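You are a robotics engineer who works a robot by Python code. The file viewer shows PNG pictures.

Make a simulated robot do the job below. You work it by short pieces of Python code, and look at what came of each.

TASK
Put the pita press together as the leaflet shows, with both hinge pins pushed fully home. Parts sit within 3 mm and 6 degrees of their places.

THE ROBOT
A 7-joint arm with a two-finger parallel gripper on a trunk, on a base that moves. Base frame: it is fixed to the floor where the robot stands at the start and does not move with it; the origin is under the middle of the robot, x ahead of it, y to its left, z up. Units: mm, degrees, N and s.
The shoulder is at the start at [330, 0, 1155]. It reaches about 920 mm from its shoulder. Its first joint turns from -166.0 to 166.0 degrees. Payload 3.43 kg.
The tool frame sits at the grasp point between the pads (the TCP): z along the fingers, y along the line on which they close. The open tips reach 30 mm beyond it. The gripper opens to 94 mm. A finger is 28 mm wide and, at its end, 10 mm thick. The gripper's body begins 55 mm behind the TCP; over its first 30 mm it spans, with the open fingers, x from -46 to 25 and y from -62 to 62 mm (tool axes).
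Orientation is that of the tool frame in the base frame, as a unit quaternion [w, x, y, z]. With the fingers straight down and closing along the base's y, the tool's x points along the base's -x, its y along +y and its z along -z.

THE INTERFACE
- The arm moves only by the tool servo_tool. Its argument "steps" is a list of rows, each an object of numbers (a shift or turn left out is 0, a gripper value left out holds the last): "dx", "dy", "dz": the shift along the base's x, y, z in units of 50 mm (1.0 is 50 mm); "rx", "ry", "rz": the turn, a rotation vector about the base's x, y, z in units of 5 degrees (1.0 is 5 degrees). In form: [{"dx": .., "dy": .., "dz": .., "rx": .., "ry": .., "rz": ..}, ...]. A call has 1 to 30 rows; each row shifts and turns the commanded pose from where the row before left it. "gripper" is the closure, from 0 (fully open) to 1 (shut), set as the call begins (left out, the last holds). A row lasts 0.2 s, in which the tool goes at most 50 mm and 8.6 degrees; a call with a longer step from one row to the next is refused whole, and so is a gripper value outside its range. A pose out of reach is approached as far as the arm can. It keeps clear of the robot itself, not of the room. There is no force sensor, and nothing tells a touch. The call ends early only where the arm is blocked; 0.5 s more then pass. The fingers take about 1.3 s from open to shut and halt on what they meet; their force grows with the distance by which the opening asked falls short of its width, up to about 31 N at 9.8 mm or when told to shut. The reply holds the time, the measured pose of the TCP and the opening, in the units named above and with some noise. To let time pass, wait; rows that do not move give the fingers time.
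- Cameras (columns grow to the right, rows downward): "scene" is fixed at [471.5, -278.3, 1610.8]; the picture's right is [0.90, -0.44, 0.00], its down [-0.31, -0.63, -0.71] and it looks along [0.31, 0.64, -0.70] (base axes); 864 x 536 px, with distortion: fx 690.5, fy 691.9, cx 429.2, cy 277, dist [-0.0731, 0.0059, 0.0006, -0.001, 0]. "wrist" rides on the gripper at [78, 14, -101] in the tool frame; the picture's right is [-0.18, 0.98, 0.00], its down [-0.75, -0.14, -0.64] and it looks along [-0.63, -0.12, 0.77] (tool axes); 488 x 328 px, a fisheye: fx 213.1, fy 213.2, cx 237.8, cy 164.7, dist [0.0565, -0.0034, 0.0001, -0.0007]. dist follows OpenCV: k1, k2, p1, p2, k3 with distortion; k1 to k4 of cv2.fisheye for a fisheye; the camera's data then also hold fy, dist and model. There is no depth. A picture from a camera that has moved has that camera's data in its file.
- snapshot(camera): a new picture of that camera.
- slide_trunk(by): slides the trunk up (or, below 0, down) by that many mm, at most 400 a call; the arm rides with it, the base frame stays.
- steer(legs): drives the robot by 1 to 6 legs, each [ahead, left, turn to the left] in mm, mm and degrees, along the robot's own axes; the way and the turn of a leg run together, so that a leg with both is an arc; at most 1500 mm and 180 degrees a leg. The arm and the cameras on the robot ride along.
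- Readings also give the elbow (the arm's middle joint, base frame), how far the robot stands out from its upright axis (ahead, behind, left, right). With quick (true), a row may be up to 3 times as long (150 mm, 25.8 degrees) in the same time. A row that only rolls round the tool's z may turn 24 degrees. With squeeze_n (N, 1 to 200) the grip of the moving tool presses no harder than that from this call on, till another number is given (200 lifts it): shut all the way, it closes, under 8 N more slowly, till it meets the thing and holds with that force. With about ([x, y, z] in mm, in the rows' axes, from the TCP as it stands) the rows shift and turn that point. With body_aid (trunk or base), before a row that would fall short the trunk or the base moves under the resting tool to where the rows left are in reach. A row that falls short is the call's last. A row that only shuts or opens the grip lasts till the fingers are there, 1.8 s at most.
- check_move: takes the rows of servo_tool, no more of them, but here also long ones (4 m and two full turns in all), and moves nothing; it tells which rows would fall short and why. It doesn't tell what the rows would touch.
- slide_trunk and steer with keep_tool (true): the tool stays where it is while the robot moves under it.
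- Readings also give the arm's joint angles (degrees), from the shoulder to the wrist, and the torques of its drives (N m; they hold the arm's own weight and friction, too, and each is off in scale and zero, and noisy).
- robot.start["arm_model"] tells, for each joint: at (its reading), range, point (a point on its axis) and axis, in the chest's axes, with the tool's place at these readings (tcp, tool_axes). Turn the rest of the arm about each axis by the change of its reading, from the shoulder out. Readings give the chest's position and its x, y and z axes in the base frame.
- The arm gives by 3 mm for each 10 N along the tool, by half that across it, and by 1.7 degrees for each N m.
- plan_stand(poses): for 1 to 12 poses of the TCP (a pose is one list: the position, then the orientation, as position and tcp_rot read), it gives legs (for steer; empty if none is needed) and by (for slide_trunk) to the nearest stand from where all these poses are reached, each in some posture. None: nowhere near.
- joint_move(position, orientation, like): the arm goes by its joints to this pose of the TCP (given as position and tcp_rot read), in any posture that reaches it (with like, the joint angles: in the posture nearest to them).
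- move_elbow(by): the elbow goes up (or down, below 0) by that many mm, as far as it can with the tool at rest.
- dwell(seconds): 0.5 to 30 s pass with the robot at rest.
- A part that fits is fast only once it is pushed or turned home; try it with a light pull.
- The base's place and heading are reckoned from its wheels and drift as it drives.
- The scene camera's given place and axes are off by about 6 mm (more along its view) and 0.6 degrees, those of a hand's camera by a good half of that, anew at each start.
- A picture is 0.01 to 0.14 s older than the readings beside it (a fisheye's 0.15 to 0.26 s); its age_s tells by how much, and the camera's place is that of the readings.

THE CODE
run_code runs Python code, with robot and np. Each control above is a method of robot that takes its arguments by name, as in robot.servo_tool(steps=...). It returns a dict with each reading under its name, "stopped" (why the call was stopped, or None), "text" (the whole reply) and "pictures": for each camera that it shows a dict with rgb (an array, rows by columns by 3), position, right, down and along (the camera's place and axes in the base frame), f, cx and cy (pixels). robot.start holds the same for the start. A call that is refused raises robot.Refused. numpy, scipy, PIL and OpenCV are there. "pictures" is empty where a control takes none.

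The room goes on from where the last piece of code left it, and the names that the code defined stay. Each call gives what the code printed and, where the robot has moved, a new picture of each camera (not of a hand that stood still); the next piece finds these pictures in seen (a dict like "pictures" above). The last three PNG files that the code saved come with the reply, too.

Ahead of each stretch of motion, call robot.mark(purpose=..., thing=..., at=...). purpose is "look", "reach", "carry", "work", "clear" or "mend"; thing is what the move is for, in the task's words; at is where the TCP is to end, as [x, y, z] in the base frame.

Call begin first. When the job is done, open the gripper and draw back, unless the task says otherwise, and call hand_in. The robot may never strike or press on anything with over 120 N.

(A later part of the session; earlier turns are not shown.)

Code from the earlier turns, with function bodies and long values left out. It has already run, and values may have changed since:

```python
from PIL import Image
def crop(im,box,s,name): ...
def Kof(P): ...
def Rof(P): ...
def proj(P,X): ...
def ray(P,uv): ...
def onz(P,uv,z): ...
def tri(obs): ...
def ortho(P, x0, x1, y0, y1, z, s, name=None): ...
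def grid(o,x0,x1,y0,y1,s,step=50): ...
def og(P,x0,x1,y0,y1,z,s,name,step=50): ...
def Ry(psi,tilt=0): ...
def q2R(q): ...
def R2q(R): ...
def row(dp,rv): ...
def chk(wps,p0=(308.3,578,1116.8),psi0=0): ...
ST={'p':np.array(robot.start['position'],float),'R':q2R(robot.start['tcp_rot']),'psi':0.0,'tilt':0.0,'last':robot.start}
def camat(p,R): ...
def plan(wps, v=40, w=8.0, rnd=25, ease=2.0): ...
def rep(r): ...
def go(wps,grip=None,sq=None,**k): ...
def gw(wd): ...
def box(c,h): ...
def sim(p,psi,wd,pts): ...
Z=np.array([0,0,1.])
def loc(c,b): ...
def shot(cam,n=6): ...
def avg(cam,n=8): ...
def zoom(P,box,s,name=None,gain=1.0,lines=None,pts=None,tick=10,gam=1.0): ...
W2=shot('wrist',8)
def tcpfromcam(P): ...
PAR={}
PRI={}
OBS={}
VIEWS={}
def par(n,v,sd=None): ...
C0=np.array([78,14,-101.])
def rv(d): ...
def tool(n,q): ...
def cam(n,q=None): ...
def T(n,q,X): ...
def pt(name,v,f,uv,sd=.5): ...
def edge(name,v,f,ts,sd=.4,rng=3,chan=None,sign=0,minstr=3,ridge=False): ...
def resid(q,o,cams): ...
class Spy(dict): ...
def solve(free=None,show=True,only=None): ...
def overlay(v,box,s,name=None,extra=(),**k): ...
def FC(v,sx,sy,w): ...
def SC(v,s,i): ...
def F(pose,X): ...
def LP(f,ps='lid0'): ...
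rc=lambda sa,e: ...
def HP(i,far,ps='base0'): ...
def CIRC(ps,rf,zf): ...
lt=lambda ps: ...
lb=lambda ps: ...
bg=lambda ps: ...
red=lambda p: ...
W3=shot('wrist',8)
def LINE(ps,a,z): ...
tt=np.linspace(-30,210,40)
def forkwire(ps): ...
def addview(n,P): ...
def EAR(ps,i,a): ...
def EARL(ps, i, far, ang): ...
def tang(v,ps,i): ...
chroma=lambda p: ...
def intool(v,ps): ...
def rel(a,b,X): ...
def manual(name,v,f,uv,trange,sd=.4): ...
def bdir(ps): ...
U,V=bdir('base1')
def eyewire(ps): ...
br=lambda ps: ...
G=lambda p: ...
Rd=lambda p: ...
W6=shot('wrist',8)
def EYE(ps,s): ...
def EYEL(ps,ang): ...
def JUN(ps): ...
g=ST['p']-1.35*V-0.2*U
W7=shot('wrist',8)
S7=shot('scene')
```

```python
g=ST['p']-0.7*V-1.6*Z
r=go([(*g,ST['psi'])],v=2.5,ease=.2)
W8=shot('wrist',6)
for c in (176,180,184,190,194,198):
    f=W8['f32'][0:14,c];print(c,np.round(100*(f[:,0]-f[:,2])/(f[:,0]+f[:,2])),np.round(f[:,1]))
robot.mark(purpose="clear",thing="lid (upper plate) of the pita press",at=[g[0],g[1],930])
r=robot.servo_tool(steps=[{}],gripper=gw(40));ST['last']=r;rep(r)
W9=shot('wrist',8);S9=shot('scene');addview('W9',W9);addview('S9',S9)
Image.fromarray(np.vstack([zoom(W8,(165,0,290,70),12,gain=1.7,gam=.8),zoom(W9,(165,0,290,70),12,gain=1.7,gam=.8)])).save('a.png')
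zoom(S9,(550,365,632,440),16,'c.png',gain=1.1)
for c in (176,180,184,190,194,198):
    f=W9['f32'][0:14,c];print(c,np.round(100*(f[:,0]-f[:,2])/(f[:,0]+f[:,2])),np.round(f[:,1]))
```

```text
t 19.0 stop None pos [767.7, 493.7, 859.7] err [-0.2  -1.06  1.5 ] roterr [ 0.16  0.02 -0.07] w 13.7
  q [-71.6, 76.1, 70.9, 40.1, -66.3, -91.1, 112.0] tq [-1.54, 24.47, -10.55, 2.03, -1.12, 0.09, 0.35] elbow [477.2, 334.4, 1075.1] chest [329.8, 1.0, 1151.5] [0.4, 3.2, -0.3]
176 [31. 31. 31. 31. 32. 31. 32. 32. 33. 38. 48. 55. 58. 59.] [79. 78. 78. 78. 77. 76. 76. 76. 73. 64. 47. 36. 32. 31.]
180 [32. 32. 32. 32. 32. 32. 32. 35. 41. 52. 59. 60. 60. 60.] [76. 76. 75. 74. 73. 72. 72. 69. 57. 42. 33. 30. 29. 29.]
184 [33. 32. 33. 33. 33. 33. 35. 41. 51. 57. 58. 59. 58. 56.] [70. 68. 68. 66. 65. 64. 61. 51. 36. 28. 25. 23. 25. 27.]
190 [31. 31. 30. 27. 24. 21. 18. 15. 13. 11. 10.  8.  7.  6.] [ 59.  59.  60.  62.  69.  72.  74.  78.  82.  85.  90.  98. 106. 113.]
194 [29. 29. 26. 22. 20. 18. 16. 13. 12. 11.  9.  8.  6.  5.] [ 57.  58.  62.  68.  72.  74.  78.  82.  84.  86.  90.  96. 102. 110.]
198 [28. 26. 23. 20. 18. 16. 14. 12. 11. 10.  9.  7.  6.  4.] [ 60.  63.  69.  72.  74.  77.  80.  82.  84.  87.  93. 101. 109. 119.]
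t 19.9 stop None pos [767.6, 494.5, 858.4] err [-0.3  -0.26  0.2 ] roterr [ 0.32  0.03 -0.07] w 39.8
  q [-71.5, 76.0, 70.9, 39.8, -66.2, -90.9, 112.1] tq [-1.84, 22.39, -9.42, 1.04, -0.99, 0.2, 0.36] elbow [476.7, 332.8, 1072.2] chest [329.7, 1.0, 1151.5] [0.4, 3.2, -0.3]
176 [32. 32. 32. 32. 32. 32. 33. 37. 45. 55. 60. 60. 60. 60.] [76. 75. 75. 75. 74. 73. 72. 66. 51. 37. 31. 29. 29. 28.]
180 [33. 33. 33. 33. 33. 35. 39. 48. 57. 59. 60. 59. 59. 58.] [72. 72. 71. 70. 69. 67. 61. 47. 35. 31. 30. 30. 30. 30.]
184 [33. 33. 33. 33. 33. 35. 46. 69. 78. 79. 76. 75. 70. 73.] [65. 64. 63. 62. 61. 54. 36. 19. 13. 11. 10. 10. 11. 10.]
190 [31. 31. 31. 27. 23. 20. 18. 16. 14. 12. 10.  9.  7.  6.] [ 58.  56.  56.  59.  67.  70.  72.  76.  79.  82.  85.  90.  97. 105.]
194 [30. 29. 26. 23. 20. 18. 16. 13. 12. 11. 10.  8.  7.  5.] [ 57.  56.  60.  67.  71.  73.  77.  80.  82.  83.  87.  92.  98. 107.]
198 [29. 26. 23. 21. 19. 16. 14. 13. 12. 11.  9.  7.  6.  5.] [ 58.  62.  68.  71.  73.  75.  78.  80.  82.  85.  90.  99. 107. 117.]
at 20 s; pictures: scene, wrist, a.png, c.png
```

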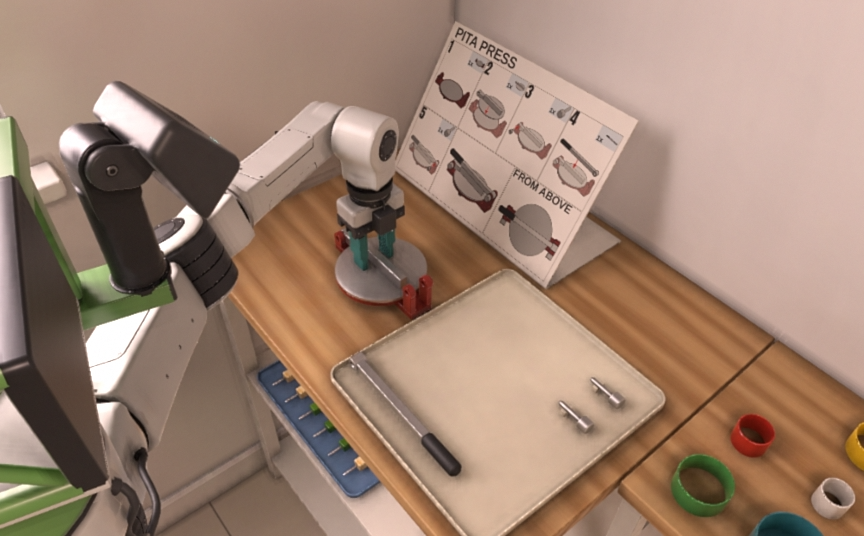

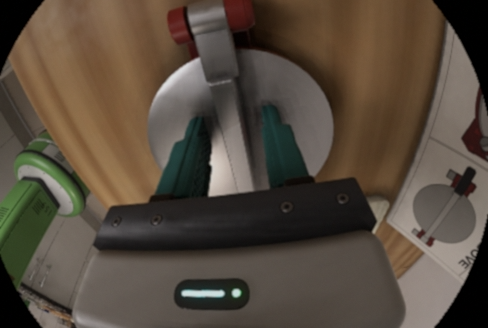

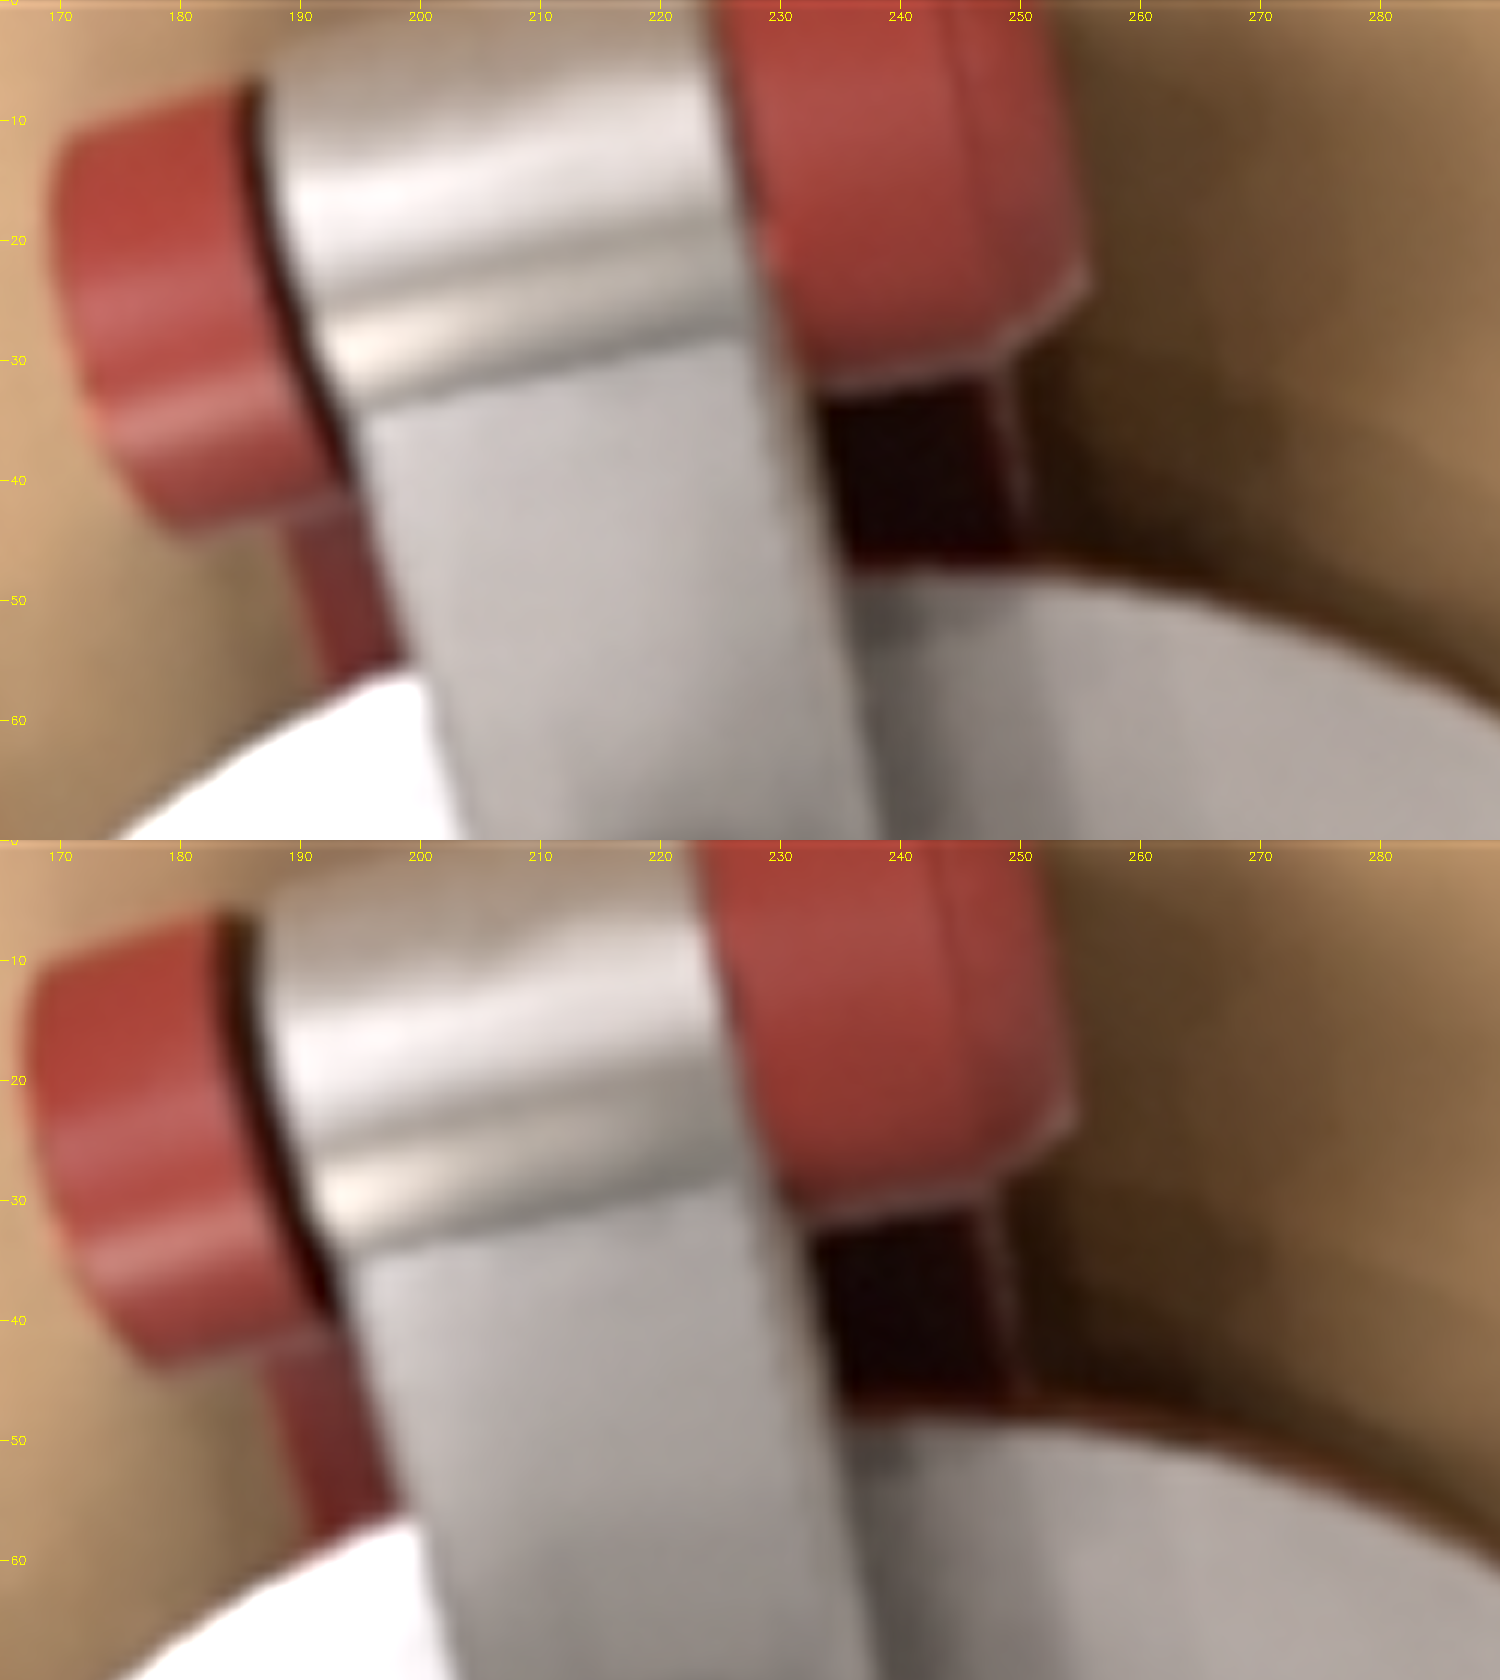

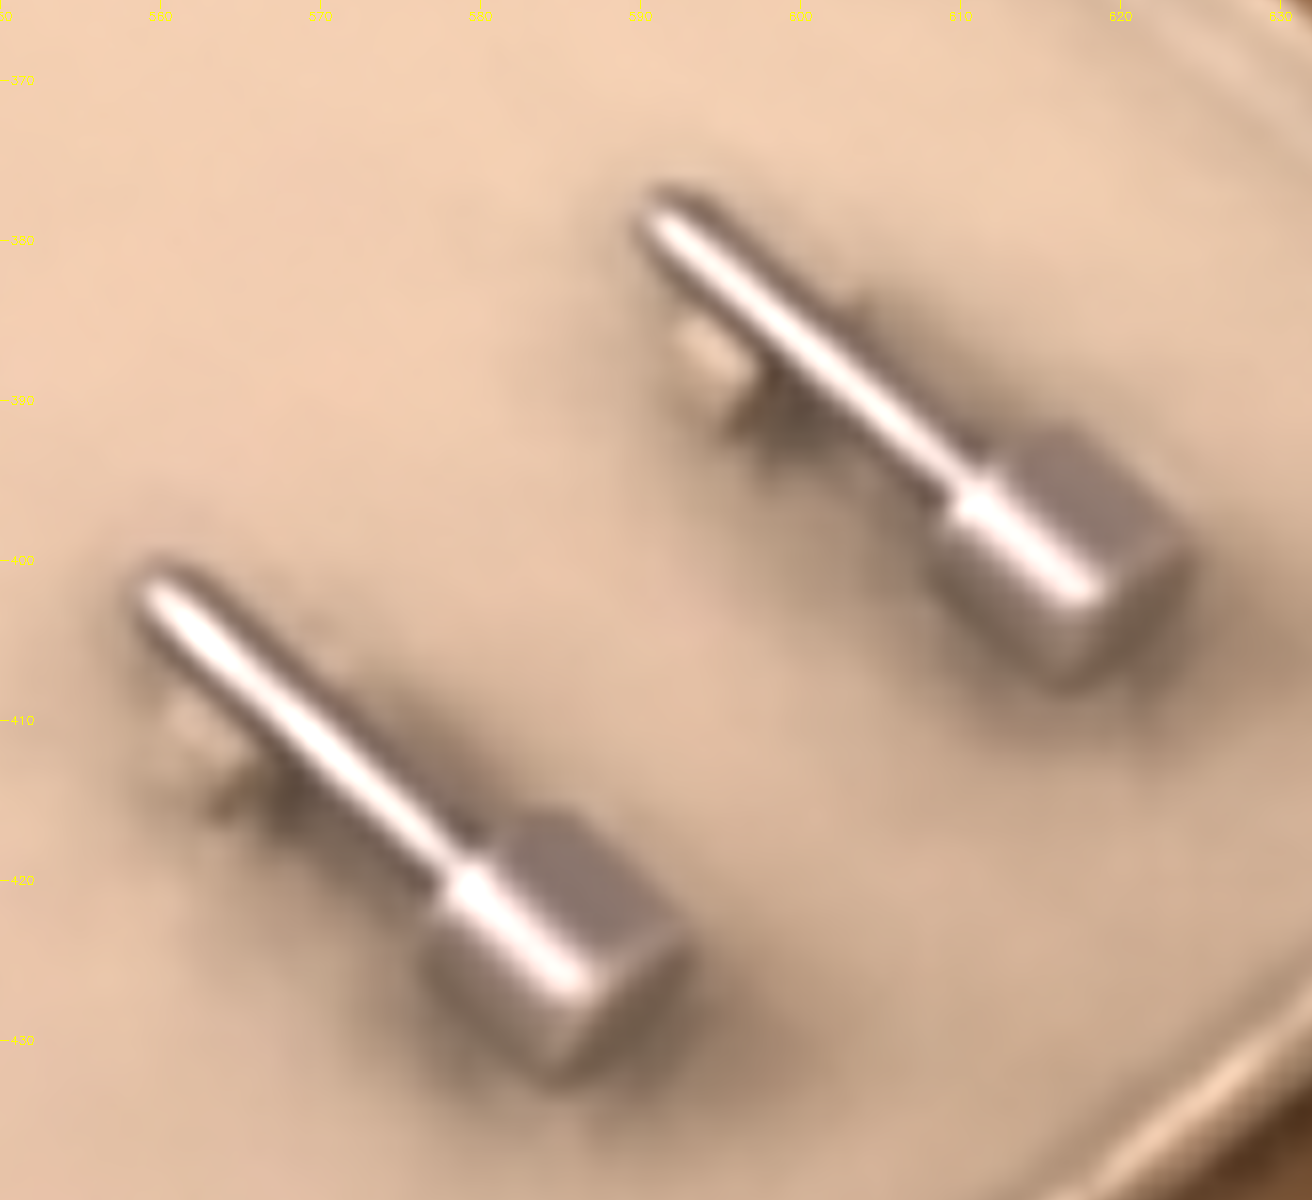

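```python
par('pind',[4,10,18,42],[1,1.5,3,4])
def pdir(p): y,e=np.radians(p[3]),np.radians(p[4]);return np.array([np.cos(y)*np.cos(e),np.sin(y)*np.cos(e),np.sin(e)])
def campos(v,q):
    P0=VIEWS[v]
    if P0['model']=='fisheye': p,R=tool(v,q);return p+R@(C0+q['wm'][:3])
    return P0['position']+q['sm'][:3]@np.array([P0['right'],P0['down'],P0['along']])
def PSIL(v,pf,ri,side):
    def f(q,t):
        p=pf(q);d=pdir(p);c=campos(v,q)-p[:3];c=c-d*(c@d);D=np.linalg.norm(c);c/=D;r=q['pind'][ri];n=np.cross(d,c)
        return p[:3]+np.outer(t,d)+r*(c*r/D+side*n*np.sqrt(1-(r/D)**2))
    return f
def PCIR(pf,ri,sf):
    def f(q,t):
        p=pf(q);d=pdir(p);l=np.cross(Z,d);l/=np.linalg.norm(l);u=np.cross(d,l);t=np.radians(t)
        return p[:3]+sf(q)*d+q['pind'][ri]*(np.outer(np.cos(t),l)+np.outer(np.sin(t),u))
    return f
PF=lambda n:(lambda q:q[n])
def pinwire(v,pf):
    L=PAR['pind'];t=np.linspace(0,360,40)
    return [PSIL(v,pf,0,s)(PAR,np.linspace(0,L[3],5)) for s in(-1,1)]+[PSIL(v,pf,1,s)(PAR,np.linspace(-L[2],0,5)) for s in(-1,1)]+[PCIR(pf,1,lambda q:0)(PAR,t),PCIR(pf,1,lambda q:-q['pind'][2])(PAR,t),PCIR(pf,0,lambda q:q['pind'][3])(PAR,t)]
c=cam('S9')
for n,(h,t) in dict(pa=((580.7,421.3),(559.3,401.3)),pb=((612.3,397),(590.7,378))).items():
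    a,b=onz(c,[h,t],812);print(a,b,np.linalg.norm(a-b));par(n,np.r_[a,np.degrees(np.arctan2(*(b-a)[[1,0]])),0],[20,20,1.5,10,2])
overlay('S9',(550,365,632,440),16,'c.png',gain=1.1,extra=pinwire('S9',PF('pa'))+pinwire('S9',PF('pb')))
```

```text
[900.84  92.32 812.  ] [893.   132.79 812.  ] 41.224485982298596
[964.04 105.51 812.  ] [956.13 146.28 812.  ] 41.534351385487305
at 20 s; pictures: c.png
```

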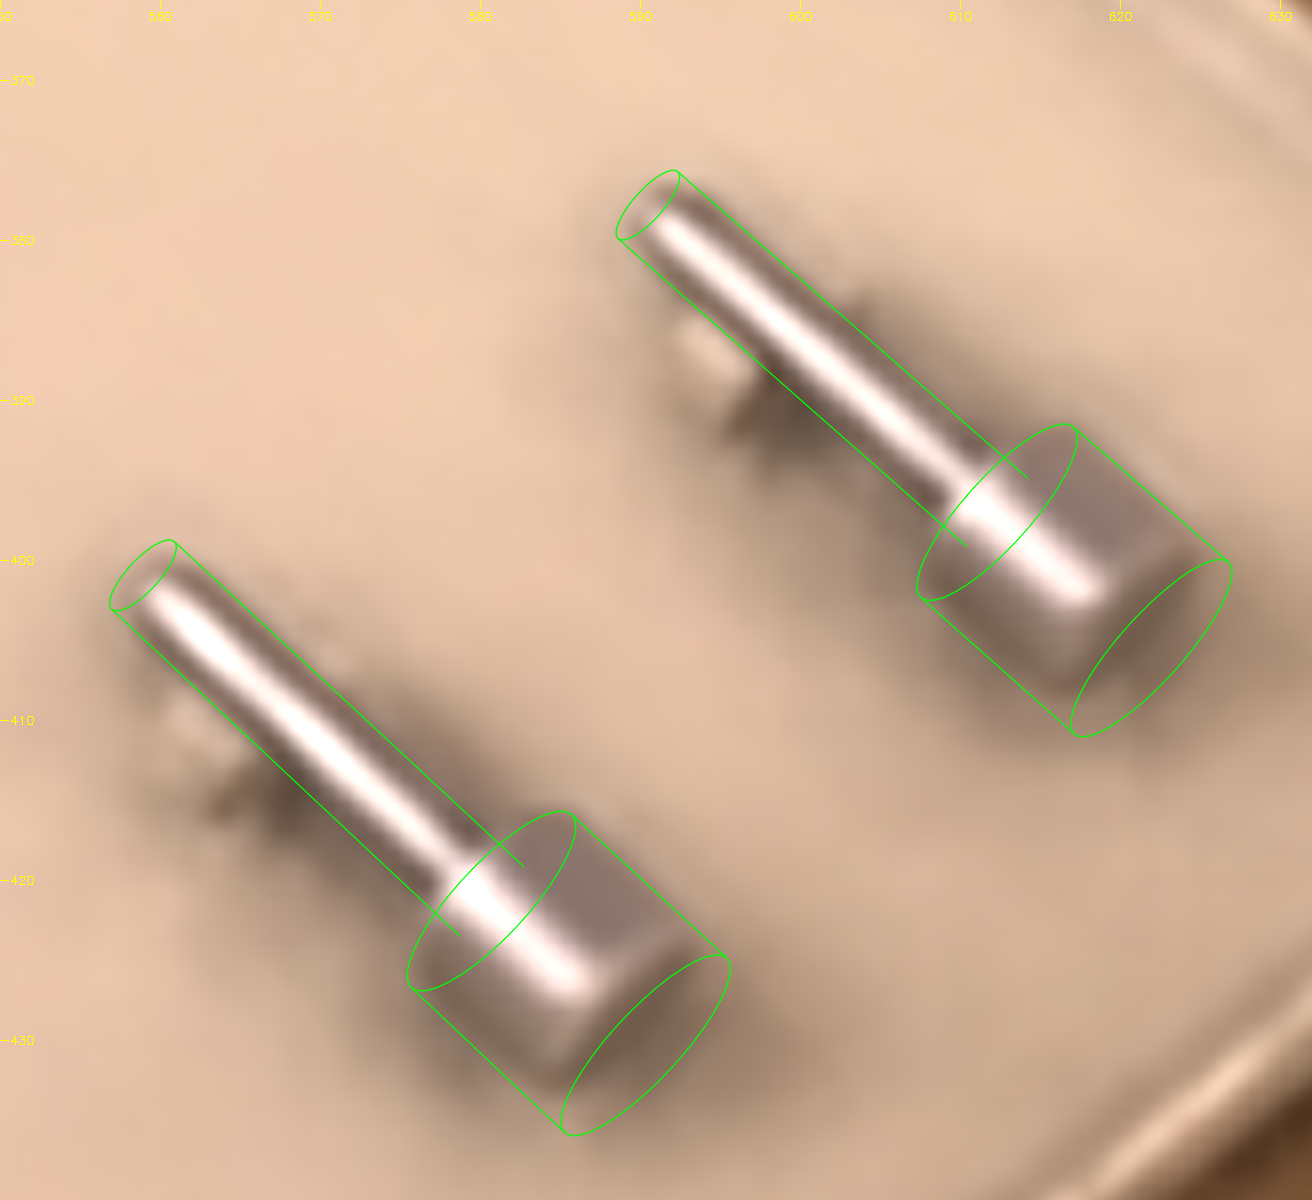

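```python
PAR['pind'][:]=[3.8,10,14,40.5];PRI['pind']=(PAR['pind'].copy(),np.array([1,1,3,3.]))
d=pdir(PAR['pa']);g=PAR['pa'][:3]-16*d
robot.mark(purpose="reach",thing="first hinge pin",at=[g[0],g[1],835])
p0=ST['p'].copy()
r=go([(p0[0],p0[1],900,ST['psi']),(p0[0]+10,p0[1]-30,930,ST['psi']+15),(g[0]-8,g[1]+25,915,92),(g[0],g[1],872,101)],v=40,w=8.3,ease=1.5,grip=gw(40))
W10=shot('wrist',8);S10=shot('scene',10);addview('W10',W10);addview('S10',S10)
overlay('W10',(150,60,330,200),8,'a.png',gain=1.2,extra=pinwire('W10',PF('pa')))
zoom(S10,(325,215,440,325),10,'c.png',gain=1.4)
```

```text
t 25.3 stop None pos [903.4, 75.9, 872.0] err [-0.49 -0.72  0.  ] roterr [0.15 0.18 0.28] w 39.8
  q [-43.5, 68.8, 69.4, 70.0, -62.6, -100.9, -121.0] tq [-2.07, 19.5, -12.41, 1.48, -0.92, 0.23, 0.42] elbow [608.7, 215.8, 1035.0] chest [330.7, -0.3, 1154.3] [0.4, 3.2, -0.3]
at 25 s; pictures: scene, wrist, a.png, c.png
```

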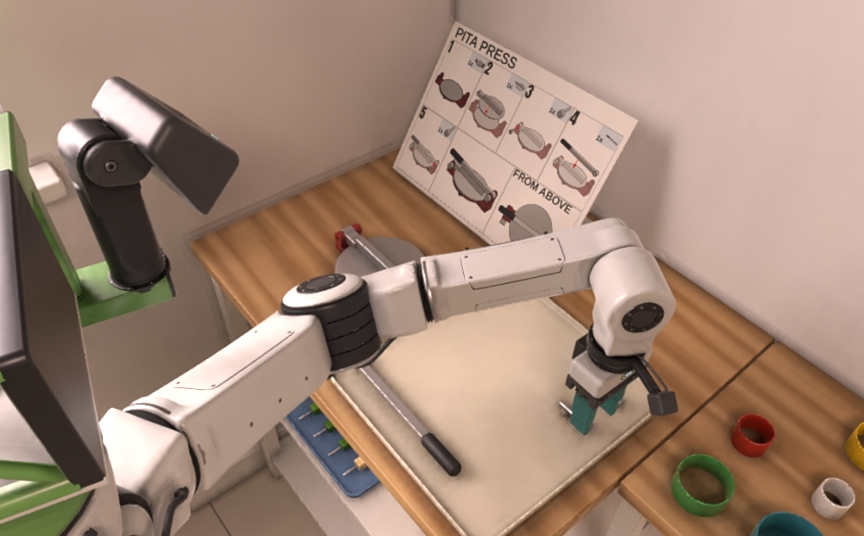

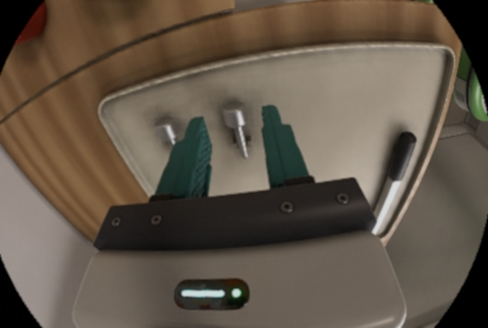

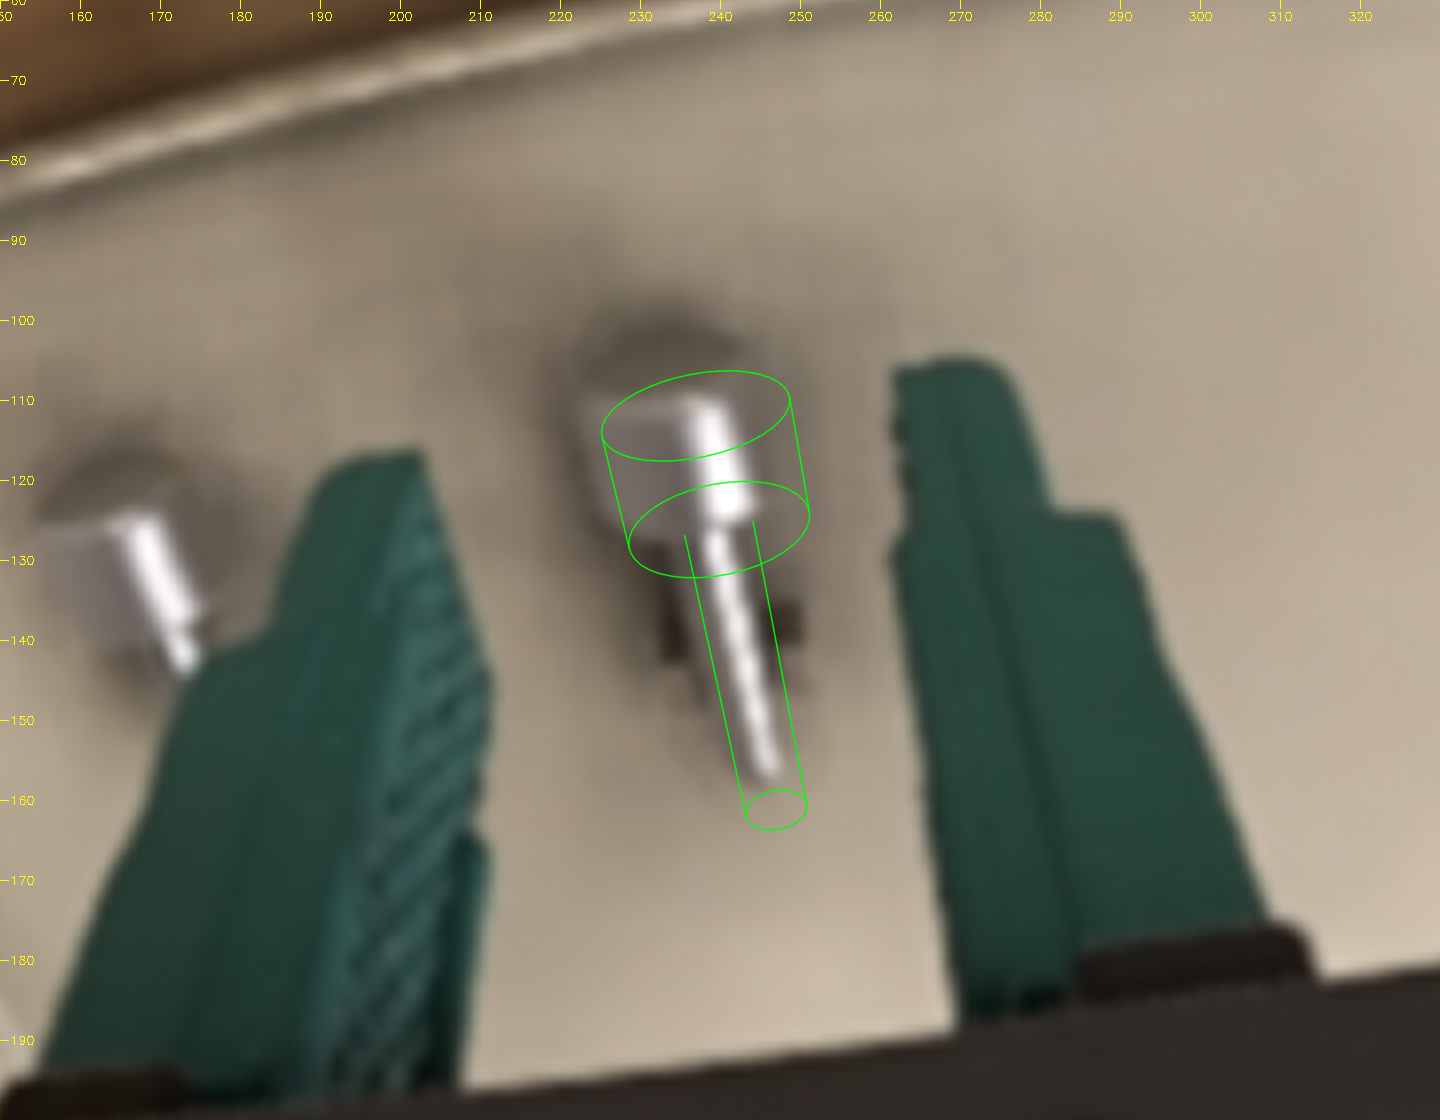

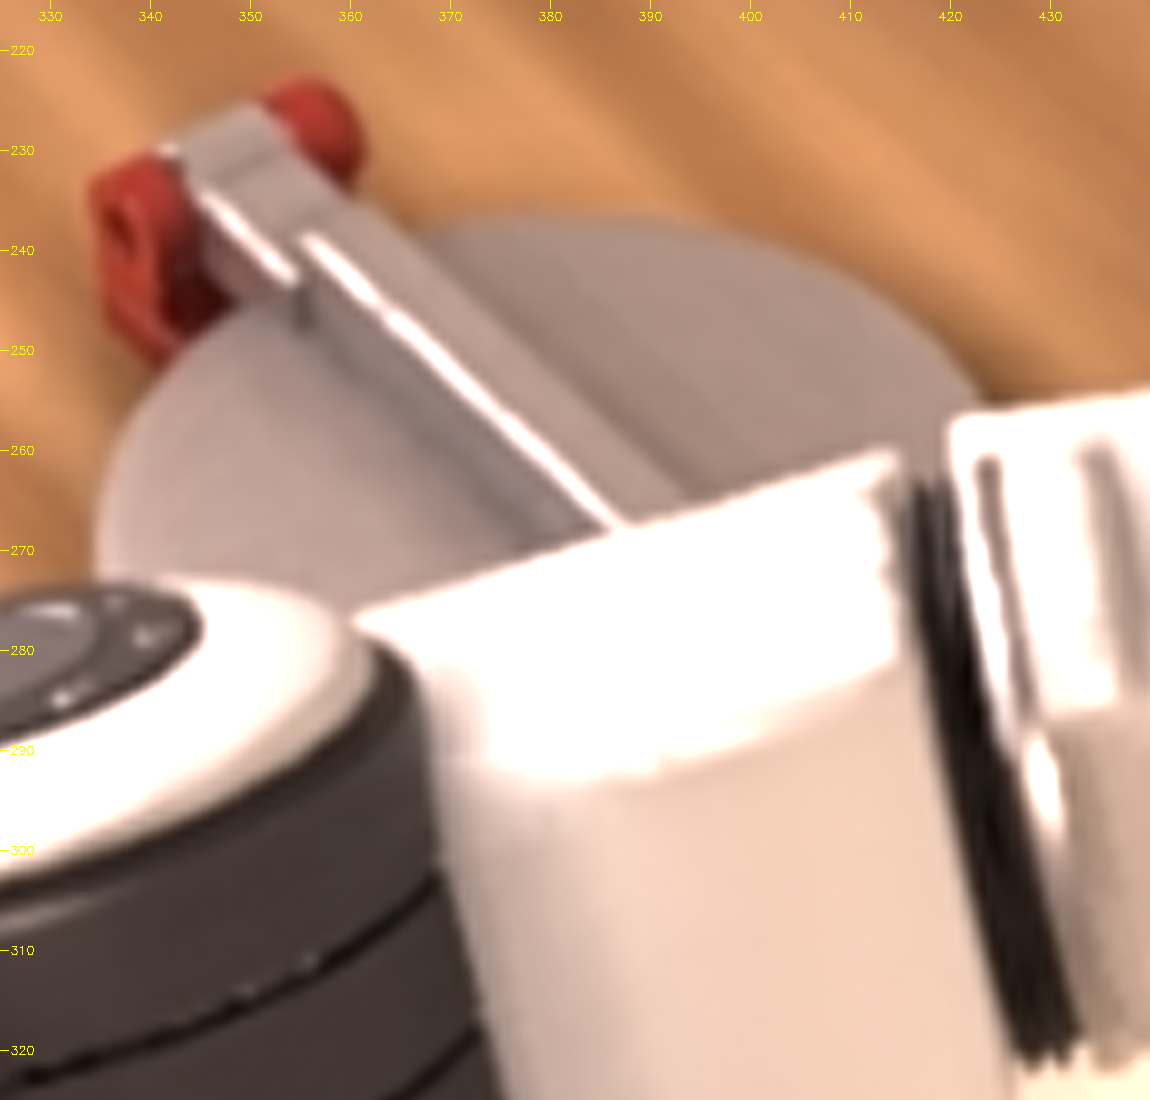

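```python
def ez(P,box,s,name=None,lo=None,hi=None,**k):
    x0,y0,x1,y1=box;c=P['f32'][y0:y1,x0:x1];lo=np.percentile(c,1) if lo is None else lo;hi=np.percentile(c,96) if hi is None else hi
    Q=dict(P);Q['f32']=(P['f32']-lo)*255/(hi-lo);return zoom(Q,box,s,name,**k)
f=W10['f32'];Q=dict(W10);ch=(f[...,0]-f[...,2])/(f[...,0]+f[...,2]);Q['f32']=np.repeat((ch*255/.16)[...,None],3,2).astype(np.float32)
Image.fromarray(np.hstack([ez(W10,(212,92,262,168),14,tick=5),zoom(Q,(212,92,262,168),14,tick=5)])).save('a.png')
```

```text
code32:5: RuntimeWarning: invalid value encountered in divide
  f=W10['f32'];Q=dict(W10);ch=(f[...,0]-f[...,2])/(f[...,0]+f[...,2]);Q['f32']=np.repeat((ch*255/.16)[...,None],3,2).astype(np.float32)
at 25 s; pictures: a.png
```

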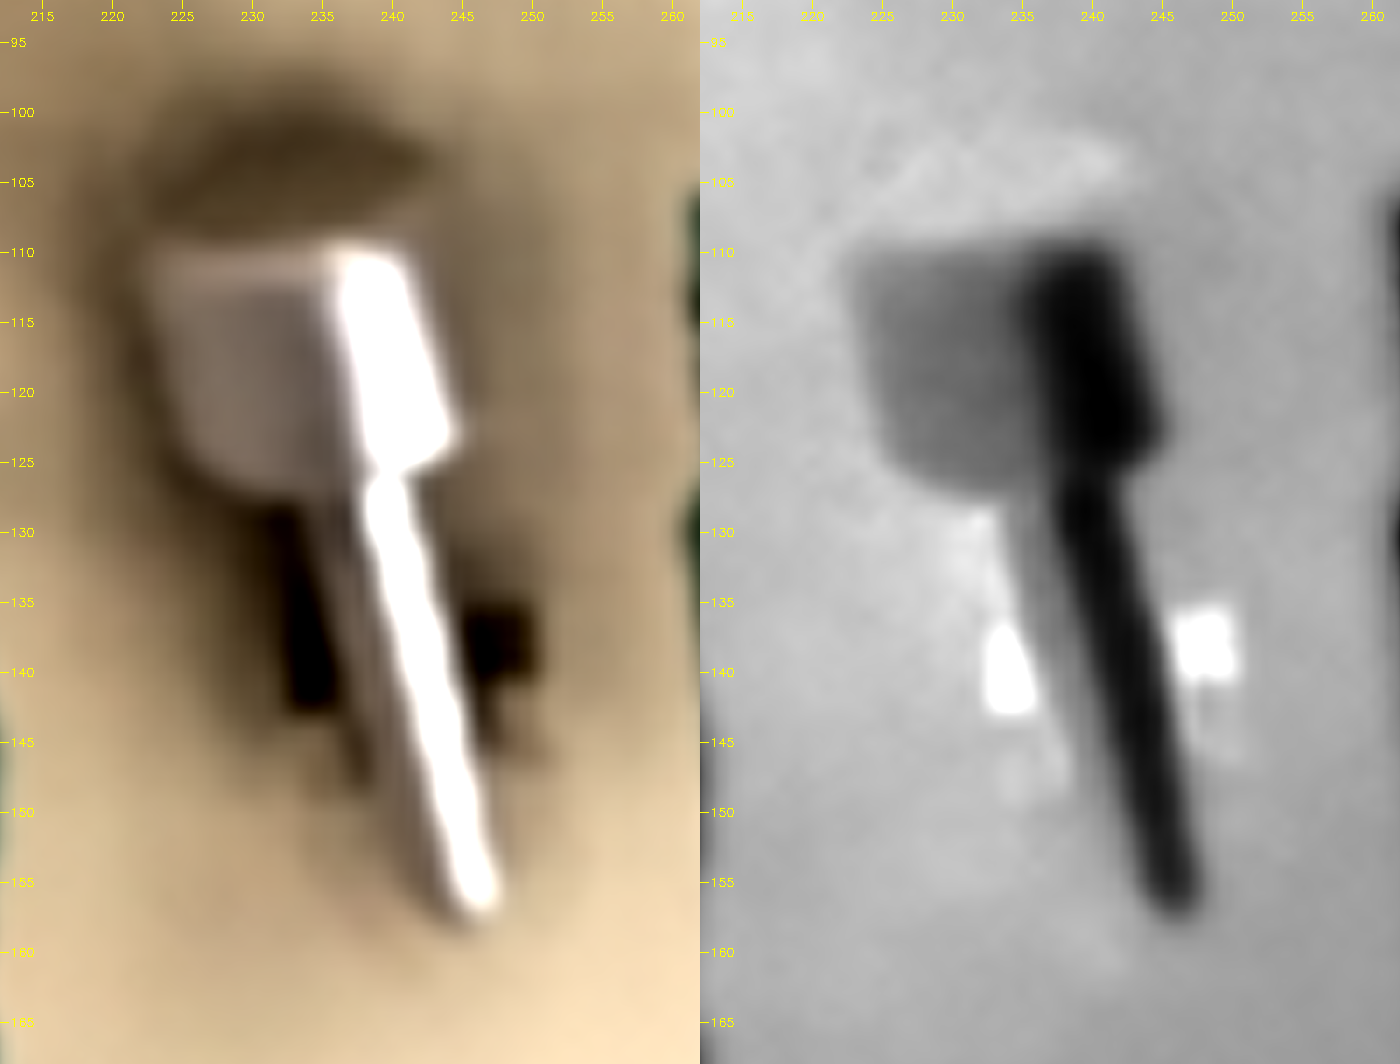

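```python
pf=PF('pa');PAR['pa'][:2]+=[3,-2]
def msil(name,v,pf,ri,uv,sd=.5):
    P=cam(v);tr=(-20,0) if ri else (0,45);best=min((-1,1),key=lambda s:np.linalg.norm(proj(P,PSIL(v,pf,ri,s)(PAR,np.linspace(*tr,60)))[:,None]-np.array(uv)[None],axis=2).min(0).sum())
    manual(name,v,PSIL(v,pf,ri,best),uv,tr,sd)
def TIP(pf,off=0): return lambda q:pf(q)[:3]+(q['pind'][3]+off)*pdir(pf(q))
msil('p10hl','W10',pf,1,[(222.3,112),(223.3,117),(224.3,122)]);msil('p10hr','W10',pf,1,[(244.6,111),(246.3,121)],.8)
msil('p10sl','W10',pf,0,[(233.3,129),(236.3,141),(238.6,149)]);msil('p10sr','W10',pf,0,[(245.4,138),(246.8,144.5),(248,152)])
manual('p10in','W10',PCIR(pf,1,lambda q:-.7),[(227,126.5),(231,127.7),(242,126)],(0,180))
manual('p10bk','W10',PCIR(pf,1,lambda q:-q['pind'][2]+.7),[(230,101),(236,100.7),(241,102)],(180,360),.8)
pt('p10t','W10',TIP(pf,-1),(245,157.7),.8)
for n,hl,hr,sl,sr,tp,bk,inn in [('pa',[(577.7,427.5),(581.7,431.2)],[(586.5,416.3),(591,420.5)],[(560,406),(570,415.2),(576,420.5)],[(564,401.7),(570,407.5),(578,414.8)],(558.9,400.9),[(589,429.8),(592.5,426),(586,432.7)],[(580.3,417.7),(583.5,415.6),(576.6,423.5)]),
                                 ('pb',[(609.5,403),(613.5,406.5)],[(618,392.3),(622.5,396.3)],[(591.5,382.5),(600,389.8),(607,396)],[(595.5,378.6),(602,384.3),(610,391.5)],(590.4,377.7),[(621,405.3),(624,401.7),(618,408)],[(612,393.3),(615,391.6),(608.3,399)])]:
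    f=PF(n);msil(n+'hl','S9',f,1,hl);msil(n+'hr','S9',f,1,hr);msil(n+'sl','S9',f,0,sl);msil(n+'sr','S9',f,0,sr);pt(n+'t','S9',TIP(f,-1),tp,.6)
    manual(n+'bk','S9',PCIR(f,1,lambda q:-q['pind'][2]+.7),bk,(180,400),.7);manual(n+'in','S9',PCIR(f,1,lambda q:-.7),inn,(0,200),.7)
OBS['pz']=('x',None,lambda q:np.r_[q['pa'][2]-q['pb'][2],q['pa'][2]-q['pind'][1]-(q['lid0'][2]-q['lidd'][1])],None,np.array([.2,1.5]))
solve(show=False)
for k in('pa','pb','pind','v_W10','sm','wm','lid0','base1'):print(k,PAR[k])
p,R=tool('W10',PAR);print(p,ST['p'],(PAR['pa'][:3]-p)@R)
Image.fromarray(np.hstack([overlay('W10',(212,92,262,168),14,gain=1.3,extra=pinwire('W10',pf)),overlay('S9',(550,365,632,441),14,extra=pinwire('S9',PF('pa'))+pinwire('S9',PF('pb')))])).save('a.png')
zoom(S10,(550,360,660,445),10,'b.png',gain=1.3,pts=proj(cam('S10'),[FC('W10',sx,sy,39.8)(PAR) for sx in(-1,1) for sy in(-1,1)]+[T('W10',PAR,PAR['led'])]))
```

```text
pa [902.72  91.84 811.27 102.97   0.44]
pb [965.81 106.23 811.28 102.53   0.56]
pind [ 4.07  9.48 17.41 41.43]
v_W10 [-1.01  1.66  0.51  0.05  0.03  0.01]
sm [ 8.5   4.88 -1.68  0.25 -0.55  0.11]
wm [-1.49  2.31 -2.22  0.32 -0.48 -0.16]
lid0 [882.26 254.58 808.3   16.47]
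base1 [772.02 474.56 820.96  12.16]
[903.41  78.08 871.98] [903.89  76.62 872.  ] [-13.51  -2.08  60.73]
at 25 s; pictures: a.png, b.png
```

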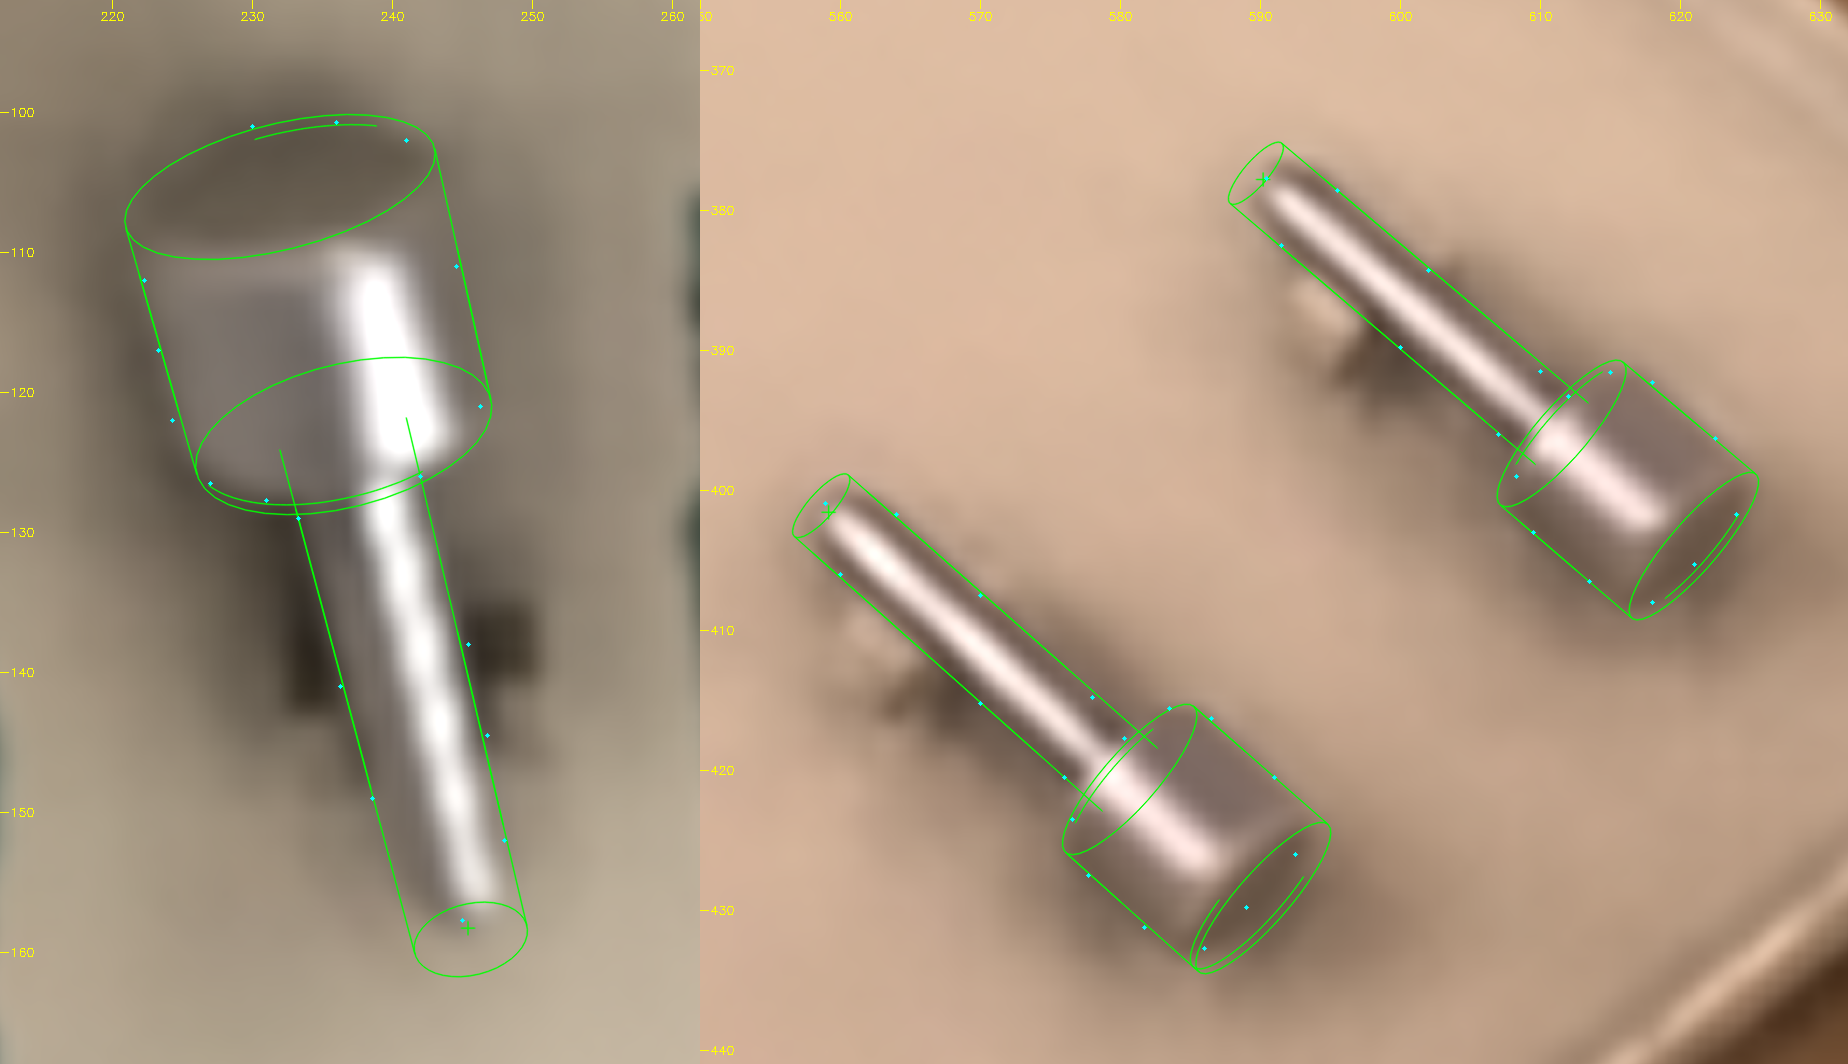

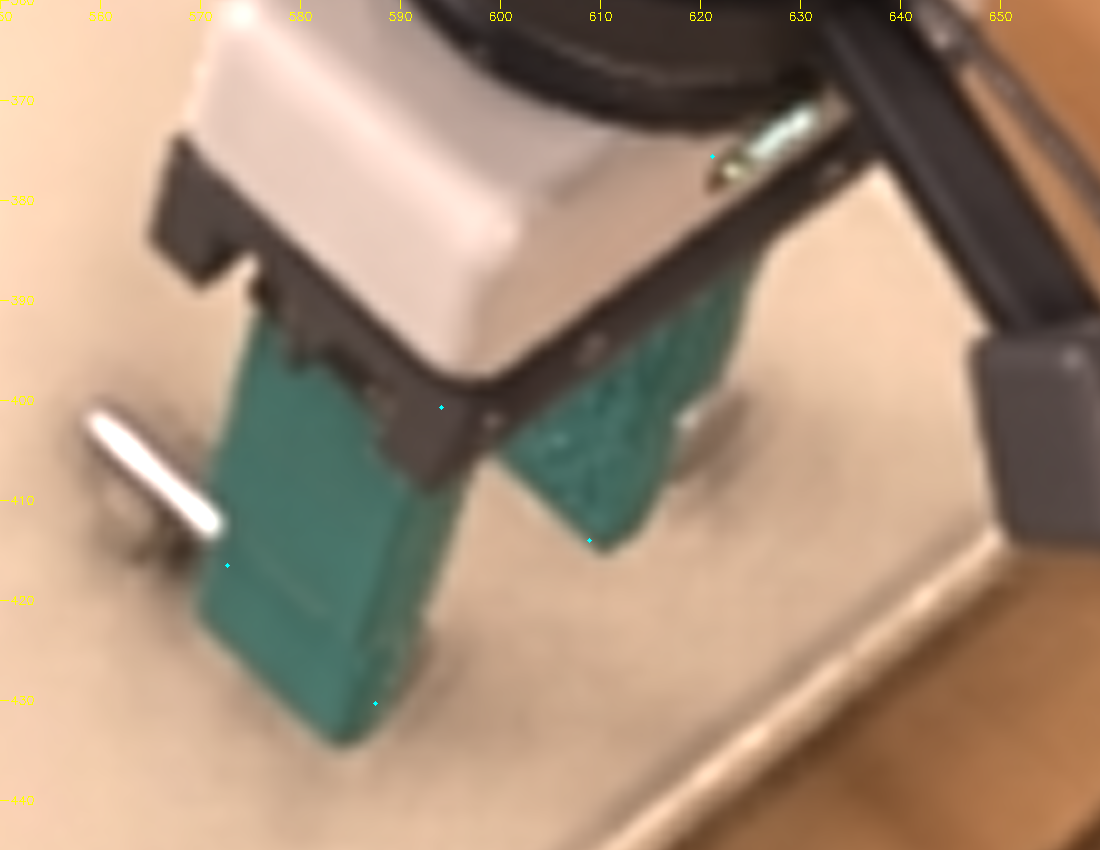

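```python
pt('f10','S10',FC('W10',1,-1,39.8),(610.4,415.4),.4);pt('led10','S10',lambda q:T('W10',q,q['led']),(623.2,377),.4)
for i,(s,j,uv) in enumerate([(-1,2,(633.3,377)),(1,2,(609.3,394.5)),(1,3,(599.2,402))]): pt('ss10%d'%i,'S10',SC('W10',s,j),uv)
for n in('pa','pb'): OBS.pop(n+'bk')
manual('pabk','S9',PCIR(PF('pa'),1,lambda q:-q['pind'][2]+.7),[(587.7,427.3),(591,424),(585.3,431)],(0,180),.7)
manual('pbbk','S9',PCIR(PF('pb'),1,lambda q:-q['pind'][2]+.7),[(619.5,402.7),(622.7,399.7),(617,406.3)],(0,180),.7)
manual('p10bk2','W10',PCIR(pf,1,lambda q:-q['pind'][2]+.7),[(226,110.7),(231,110.7),(235,110.3)],(0,180),.7)
solve(show=False)
for k in('pa','pb','pind','v_W10','v_W1','v_W2','v_W3','v_W4','v_W5','v_W6','sm','wm','lid0','base1','fing','hole'):print(k,PAR[k])
p,R=tool('W10',PAR);print(p,ST['p'],(PAR['pa'][:3]-p)@R)
cams={};print('; '.join('%s %.1f'%(k,np.sqrt(np.mean((resid(PAR,o,cams)*o[4])**2))) for k,o in OBS.items() if k[0] in 'pf' or '10' in k))
Image.fromarray(np.hstack([overlay('W10',(212,92,262,168),14,gain=1.3,extra=pinwire('W10',pf)),overlay('S9',(550,365,632,441),14,extra=pinwire('S9',PF('pa'))+pinwire('S9',PF('pb')))])).save('a.png')
```

```text
pa [903.07  92.36 810.6  102.51   0.02]
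pb [966.22 106.84 810.63 101.97  -0.24]
pind [ 4.1   9.54 17.49 42.15]
v_W10 [-0.54  0.97  0.96  0.26  0.08 -0.03]
v_W1 [ 0.17  1.06  0.09  0.12  0.34 -0.03]
v_W2 [ 0.28  0.12  0.2  -0.14  0.02 -0.1 ]
v_W3 [ 0.87 -0.9   0.3  -0.14 -0.05 -0.09]
v_W4 [-0.76 -0.69  0.12 -0.18  0.07 -0.01]
v_W5 [-0.07 -0.04 -0.97 -0.13  0.02  0.16]
v_W6 [-0.13 -0.35 -0.06 -0.12  0.09  0.03]
sm [ 8.22  4.24  0.39  0.28 -0.56  0.13]
wm [-1.56  2.2  -2.01  0.31 -0.55 -0.16]
lid0 [882.05 255.04 808.55  16.47]
base1 [771.98 474.47 821.15  12.17]
fing [13.4  29.72  0.64]
hole [ 95.05  11.41 -95.41  34.08  20.49 -10.38]
[903.88  77.38 872.43] [903.89  76.62 872.  ] [-14.48  -2.2   61.9 ]
f1 0.2; f2 0.2; f3 0.5; f4 0.2; f5 0.2; f6 0.5; f7 0.3; f8 0.1; f9 0.0; e1l10 0.1; e0l10 0.6; p10hl 0.4; p10hr 0.7; p10sl 0.1; p10sr 0.4; p10in 0.3; p10bk 0.7; p10t 0.5; pahl 0.0; pahr 0.1; pasl 0.1; pasr 0.2; pat 0.5; pain 0.9; pbhl 0.1; pbhr 0.1; pbsl 0.1; pbsr 0.3; pbt 0.1; pbin 0.3; pz 0.9; f10 0.7; led10 0.2; ss100 0.4; ss101 0.1; ss102 0.1; pabk 1.1; pbbk 0.0; p10bk2 0.6
at 25 s; pictures: a.png
```

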